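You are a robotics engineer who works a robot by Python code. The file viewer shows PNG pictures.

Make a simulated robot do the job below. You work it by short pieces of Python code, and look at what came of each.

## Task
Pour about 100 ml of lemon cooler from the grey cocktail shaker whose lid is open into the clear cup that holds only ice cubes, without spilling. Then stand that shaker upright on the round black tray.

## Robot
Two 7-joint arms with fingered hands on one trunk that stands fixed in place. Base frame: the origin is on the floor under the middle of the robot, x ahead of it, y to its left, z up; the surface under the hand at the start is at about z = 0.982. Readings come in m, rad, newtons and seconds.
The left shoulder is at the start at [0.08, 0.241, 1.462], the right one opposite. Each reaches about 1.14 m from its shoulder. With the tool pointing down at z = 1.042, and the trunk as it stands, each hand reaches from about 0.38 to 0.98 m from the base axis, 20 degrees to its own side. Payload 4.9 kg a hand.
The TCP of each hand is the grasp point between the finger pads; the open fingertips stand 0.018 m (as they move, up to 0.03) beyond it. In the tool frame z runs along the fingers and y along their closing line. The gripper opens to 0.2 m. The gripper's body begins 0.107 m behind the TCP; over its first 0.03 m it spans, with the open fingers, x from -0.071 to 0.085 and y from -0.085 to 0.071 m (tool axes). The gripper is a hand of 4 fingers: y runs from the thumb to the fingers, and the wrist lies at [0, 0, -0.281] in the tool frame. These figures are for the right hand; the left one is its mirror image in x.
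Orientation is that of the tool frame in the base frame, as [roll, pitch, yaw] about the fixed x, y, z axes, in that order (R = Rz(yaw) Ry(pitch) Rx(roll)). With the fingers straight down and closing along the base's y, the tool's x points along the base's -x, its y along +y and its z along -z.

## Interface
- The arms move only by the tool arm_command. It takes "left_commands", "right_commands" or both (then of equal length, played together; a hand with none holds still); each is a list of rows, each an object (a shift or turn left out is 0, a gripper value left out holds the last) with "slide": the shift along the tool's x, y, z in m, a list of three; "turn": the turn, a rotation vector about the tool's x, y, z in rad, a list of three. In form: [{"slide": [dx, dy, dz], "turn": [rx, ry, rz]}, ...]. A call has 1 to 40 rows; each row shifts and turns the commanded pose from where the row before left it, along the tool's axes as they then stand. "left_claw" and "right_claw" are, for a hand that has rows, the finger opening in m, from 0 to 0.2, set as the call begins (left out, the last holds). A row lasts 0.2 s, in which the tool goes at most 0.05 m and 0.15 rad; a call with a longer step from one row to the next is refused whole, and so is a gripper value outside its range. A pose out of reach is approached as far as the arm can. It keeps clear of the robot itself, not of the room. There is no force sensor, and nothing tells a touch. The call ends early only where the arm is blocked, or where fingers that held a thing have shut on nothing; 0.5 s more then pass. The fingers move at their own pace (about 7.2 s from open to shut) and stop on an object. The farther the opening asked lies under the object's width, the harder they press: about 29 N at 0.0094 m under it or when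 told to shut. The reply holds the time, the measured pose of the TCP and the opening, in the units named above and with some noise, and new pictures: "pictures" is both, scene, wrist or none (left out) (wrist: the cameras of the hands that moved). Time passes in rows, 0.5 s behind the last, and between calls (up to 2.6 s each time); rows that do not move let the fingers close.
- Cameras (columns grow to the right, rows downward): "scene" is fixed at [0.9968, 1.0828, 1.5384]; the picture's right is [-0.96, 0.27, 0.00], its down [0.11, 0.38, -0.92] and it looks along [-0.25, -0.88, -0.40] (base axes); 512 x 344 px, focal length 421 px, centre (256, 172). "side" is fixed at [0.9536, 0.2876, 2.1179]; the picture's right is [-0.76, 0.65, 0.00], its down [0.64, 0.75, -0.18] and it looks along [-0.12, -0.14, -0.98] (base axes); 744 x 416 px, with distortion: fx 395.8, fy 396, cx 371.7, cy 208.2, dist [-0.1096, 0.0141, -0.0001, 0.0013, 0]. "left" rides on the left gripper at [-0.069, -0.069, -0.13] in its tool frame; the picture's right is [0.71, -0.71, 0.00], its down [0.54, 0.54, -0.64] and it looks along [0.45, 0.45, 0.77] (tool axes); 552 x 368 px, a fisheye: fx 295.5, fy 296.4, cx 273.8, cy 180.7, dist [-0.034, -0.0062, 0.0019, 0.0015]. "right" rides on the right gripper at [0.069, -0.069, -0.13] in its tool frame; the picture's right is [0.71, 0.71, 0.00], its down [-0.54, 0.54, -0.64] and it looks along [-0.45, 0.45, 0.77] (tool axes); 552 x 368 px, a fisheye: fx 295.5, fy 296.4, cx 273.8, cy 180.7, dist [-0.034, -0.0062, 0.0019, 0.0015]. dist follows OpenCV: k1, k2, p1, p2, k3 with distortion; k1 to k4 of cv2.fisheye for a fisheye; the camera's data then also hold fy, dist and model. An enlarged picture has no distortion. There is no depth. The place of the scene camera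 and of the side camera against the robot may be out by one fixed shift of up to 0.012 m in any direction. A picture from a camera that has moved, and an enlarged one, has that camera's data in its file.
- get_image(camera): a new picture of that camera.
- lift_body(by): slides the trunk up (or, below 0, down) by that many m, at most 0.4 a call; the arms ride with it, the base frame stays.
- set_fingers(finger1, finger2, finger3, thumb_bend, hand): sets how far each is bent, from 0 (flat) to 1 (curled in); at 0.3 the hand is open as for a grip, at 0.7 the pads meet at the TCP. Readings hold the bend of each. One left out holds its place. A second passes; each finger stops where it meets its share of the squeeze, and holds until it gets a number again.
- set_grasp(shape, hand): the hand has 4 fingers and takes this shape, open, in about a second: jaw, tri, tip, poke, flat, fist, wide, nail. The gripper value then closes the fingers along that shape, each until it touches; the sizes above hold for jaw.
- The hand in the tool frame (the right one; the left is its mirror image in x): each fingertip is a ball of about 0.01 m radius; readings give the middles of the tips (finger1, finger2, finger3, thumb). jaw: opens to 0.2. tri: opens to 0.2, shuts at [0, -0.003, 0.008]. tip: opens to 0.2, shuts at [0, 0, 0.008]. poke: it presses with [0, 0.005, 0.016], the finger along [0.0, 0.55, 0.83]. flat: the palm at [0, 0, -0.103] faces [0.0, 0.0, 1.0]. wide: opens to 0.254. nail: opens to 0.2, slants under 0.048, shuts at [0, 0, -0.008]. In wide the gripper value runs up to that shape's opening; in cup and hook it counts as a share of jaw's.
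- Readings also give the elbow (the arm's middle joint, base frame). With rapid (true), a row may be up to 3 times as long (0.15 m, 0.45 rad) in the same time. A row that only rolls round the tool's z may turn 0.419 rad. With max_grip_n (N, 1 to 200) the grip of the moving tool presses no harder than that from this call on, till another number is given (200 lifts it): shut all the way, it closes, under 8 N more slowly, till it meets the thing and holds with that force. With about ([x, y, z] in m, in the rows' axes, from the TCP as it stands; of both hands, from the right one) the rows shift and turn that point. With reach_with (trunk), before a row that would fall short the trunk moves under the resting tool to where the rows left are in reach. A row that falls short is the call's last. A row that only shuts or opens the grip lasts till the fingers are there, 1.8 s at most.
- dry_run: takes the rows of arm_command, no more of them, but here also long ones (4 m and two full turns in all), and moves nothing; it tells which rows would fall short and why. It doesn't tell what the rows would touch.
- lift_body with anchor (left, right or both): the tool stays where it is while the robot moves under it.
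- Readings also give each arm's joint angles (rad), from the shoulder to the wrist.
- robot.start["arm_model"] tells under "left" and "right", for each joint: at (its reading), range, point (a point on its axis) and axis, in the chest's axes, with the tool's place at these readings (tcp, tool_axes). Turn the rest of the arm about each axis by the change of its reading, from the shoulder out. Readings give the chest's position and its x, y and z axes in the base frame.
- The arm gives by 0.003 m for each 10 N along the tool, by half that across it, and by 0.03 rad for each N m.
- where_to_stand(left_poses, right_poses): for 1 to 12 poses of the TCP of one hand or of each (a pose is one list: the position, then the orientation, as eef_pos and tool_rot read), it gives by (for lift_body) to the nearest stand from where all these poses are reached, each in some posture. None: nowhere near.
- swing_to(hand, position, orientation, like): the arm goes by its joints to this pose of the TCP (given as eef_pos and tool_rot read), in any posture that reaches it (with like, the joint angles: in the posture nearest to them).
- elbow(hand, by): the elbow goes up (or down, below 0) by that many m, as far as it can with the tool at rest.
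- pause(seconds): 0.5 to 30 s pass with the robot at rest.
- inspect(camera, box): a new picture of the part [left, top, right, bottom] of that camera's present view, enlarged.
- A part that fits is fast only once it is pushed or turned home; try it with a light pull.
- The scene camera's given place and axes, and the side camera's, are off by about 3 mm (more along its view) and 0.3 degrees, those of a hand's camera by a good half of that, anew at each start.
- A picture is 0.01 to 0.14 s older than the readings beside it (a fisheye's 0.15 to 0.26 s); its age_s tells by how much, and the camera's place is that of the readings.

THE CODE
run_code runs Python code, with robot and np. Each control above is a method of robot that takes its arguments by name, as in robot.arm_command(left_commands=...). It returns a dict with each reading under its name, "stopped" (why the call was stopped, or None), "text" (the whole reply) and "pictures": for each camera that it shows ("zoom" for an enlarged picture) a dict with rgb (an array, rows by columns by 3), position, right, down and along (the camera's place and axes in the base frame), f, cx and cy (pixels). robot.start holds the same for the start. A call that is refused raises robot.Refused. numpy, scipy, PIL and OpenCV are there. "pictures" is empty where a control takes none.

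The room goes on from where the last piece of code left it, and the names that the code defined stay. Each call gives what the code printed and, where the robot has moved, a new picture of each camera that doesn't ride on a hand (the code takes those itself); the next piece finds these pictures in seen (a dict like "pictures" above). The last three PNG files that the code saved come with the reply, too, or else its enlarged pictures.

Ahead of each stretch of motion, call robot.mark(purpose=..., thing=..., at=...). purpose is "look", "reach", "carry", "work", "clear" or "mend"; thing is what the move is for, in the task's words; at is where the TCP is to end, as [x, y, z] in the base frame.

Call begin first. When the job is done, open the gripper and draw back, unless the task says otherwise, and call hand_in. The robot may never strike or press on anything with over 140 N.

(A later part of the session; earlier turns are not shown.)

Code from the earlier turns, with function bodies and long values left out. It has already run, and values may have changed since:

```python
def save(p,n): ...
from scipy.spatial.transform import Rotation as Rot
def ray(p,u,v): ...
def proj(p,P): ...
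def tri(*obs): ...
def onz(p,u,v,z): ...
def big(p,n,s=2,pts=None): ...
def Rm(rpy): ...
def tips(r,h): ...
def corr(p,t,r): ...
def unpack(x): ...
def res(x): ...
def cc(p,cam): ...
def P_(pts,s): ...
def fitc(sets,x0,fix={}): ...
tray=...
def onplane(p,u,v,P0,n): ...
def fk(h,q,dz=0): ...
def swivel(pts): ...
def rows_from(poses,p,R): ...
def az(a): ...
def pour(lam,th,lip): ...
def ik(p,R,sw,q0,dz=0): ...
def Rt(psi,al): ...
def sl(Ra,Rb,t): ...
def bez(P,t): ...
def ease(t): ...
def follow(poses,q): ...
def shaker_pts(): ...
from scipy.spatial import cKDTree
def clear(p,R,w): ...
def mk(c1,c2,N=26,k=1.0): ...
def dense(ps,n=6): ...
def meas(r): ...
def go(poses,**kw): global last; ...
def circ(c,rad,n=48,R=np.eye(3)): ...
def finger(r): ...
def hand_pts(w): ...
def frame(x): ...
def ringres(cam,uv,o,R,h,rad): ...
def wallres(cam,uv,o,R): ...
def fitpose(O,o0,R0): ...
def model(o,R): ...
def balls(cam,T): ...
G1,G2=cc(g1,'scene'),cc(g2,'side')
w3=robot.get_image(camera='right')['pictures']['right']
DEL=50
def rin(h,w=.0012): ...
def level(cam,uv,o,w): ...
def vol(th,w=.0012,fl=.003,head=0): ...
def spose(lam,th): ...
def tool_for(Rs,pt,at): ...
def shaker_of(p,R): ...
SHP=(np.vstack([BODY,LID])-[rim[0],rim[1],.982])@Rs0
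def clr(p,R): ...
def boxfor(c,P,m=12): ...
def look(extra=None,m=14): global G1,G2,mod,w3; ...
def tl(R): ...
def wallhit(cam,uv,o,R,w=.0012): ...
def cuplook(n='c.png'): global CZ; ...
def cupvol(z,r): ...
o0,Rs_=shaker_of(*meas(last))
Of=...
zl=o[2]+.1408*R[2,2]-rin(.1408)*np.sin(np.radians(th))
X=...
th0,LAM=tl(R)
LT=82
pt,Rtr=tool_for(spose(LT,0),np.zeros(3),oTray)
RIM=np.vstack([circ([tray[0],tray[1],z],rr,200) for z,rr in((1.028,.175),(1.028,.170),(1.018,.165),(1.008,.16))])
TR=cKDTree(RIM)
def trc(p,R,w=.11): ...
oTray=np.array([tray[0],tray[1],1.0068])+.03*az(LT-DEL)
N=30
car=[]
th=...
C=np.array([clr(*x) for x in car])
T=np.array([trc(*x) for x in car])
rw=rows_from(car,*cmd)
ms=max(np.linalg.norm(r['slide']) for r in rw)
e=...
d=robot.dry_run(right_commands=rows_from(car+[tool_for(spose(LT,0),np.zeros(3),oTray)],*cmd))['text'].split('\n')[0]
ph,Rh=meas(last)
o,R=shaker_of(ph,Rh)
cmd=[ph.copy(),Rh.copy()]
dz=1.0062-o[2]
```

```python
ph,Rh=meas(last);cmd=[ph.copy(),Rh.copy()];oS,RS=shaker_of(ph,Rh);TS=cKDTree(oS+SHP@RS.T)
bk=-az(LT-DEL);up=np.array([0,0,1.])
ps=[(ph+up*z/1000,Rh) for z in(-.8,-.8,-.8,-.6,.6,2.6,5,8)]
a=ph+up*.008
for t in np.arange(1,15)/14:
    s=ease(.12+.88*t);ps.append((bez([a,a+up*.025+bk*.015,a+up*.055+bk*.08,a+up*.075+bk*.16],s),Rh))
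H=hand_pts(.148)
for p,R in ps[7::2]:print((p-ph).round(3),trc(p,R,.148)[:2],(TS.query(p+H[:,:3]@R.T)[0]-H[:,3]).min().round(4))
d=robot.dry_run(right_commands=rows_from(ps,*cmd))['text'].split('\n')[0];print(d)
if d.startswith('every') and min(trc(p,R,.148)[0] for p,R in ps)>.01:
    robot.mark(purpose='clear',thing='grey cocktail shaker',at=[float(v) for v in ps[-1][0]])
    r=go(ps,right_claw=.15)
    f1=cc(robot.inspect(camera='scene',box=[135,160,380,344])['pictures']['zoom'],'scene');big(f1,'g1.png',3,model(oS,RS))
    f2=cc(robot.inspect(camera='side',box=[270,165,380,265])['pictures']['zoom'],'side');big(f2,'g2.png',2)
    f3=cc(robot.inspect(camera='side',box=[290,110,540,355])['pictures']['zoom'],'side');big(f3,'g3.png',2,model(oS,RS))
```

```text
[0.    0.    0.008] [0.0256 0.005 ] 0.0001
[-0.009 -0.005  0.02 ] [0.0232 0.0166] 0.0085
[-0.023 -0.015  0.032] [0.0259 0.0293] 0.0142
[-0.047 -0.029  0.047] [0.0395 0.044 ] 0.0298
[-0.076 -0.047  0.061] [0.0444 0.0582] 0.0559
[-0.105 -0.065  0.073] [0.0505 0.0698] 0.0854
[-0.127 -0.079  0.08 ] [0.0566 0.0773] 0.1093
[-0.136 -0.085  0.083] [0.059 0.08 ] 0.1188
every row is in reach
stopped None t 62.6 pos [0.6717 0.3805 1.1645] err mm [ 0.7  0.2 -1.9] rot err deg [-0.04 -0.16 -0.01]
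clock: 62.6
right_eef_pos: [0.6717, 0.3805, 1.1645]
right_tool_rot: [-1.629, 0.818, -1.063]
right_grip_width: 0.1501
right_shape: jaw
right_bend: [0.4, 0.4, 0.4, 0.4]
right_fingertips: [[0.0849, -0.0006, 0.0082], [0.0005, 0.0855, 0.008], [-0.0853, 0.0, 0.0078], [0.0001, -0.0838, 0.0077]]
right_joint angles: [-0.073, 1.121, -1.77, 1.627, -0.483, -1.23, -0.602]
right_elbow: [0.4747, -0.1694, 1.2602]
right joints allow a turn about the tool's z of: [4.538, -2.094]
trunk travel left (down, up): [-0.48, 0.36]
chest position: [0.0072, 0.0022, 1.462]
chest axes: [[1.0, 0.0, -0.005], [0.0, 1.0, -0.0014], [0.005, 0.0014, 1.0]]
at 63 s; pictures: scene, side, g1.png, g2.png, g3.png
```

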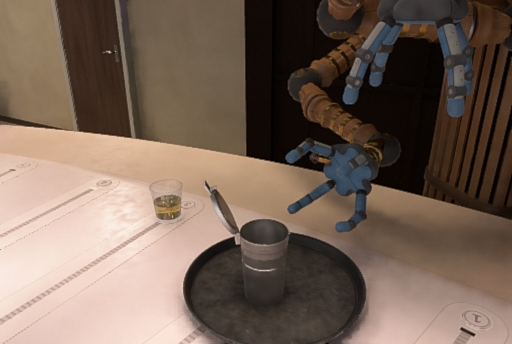

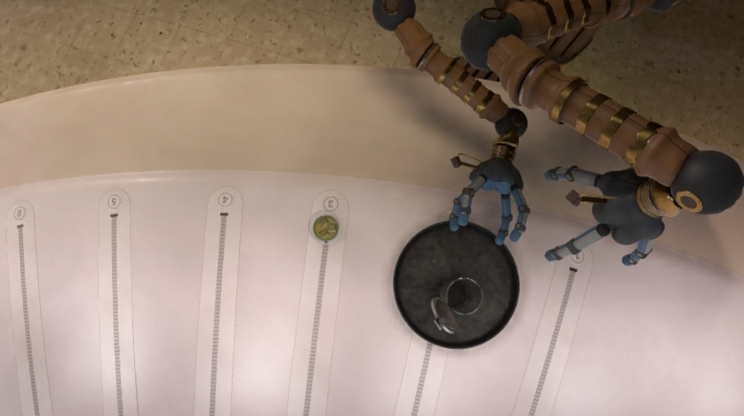

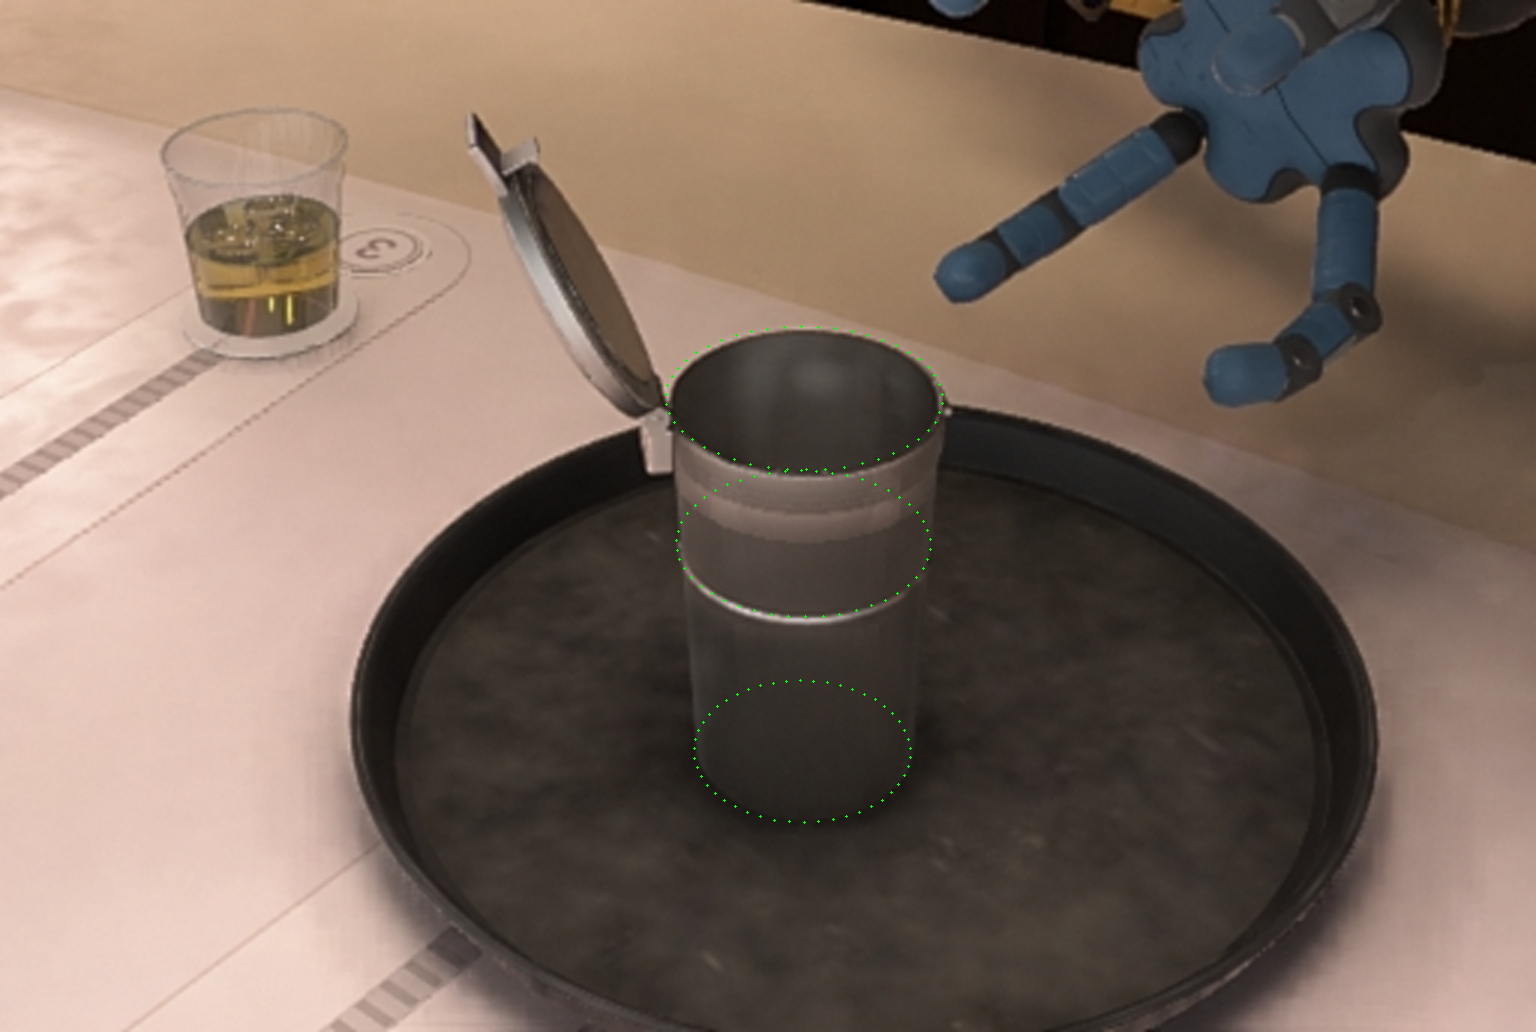

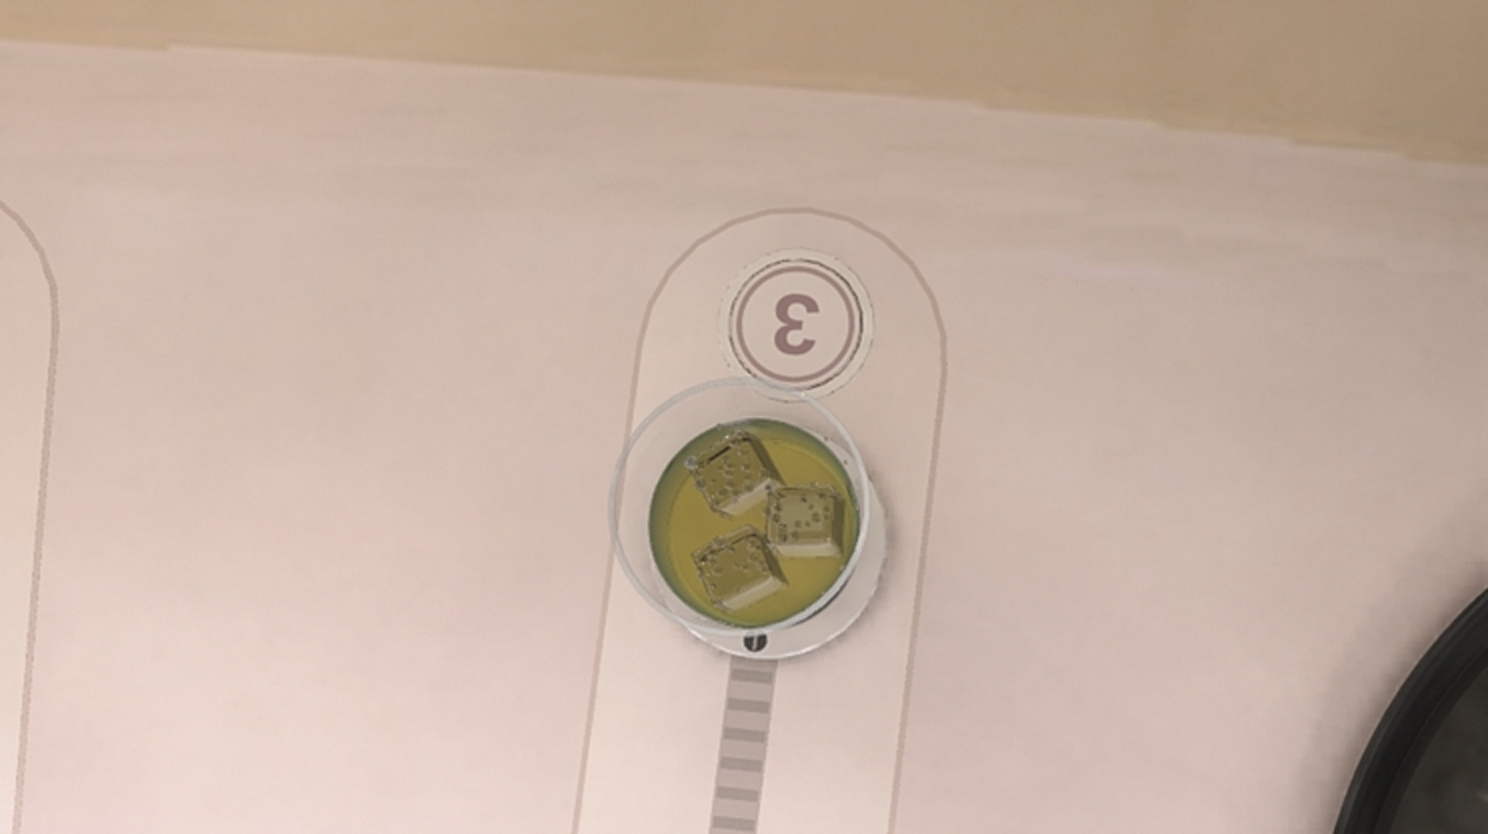

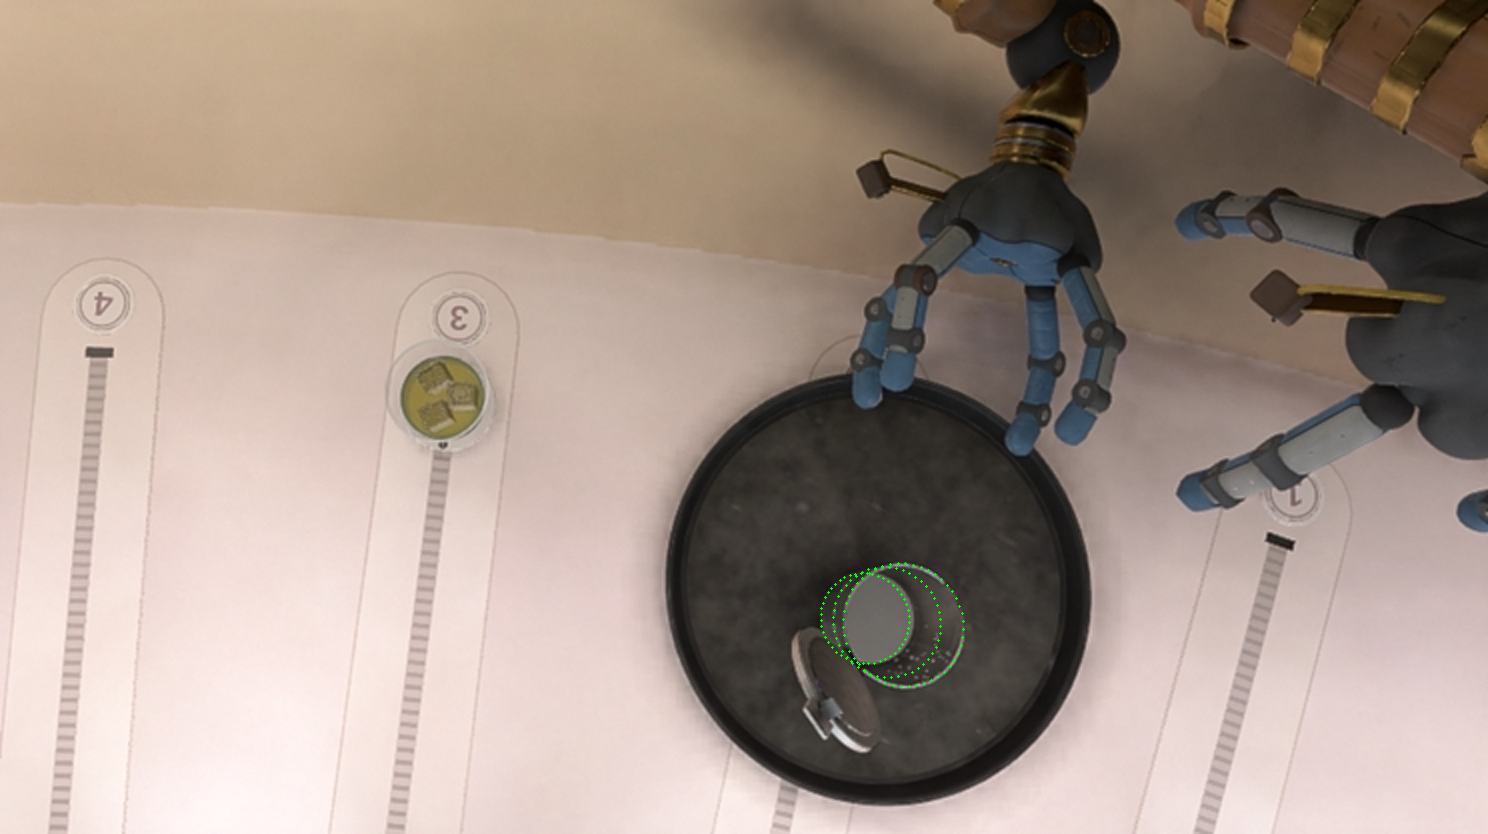

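Request:
hand_in()

```text
Handed in.
```

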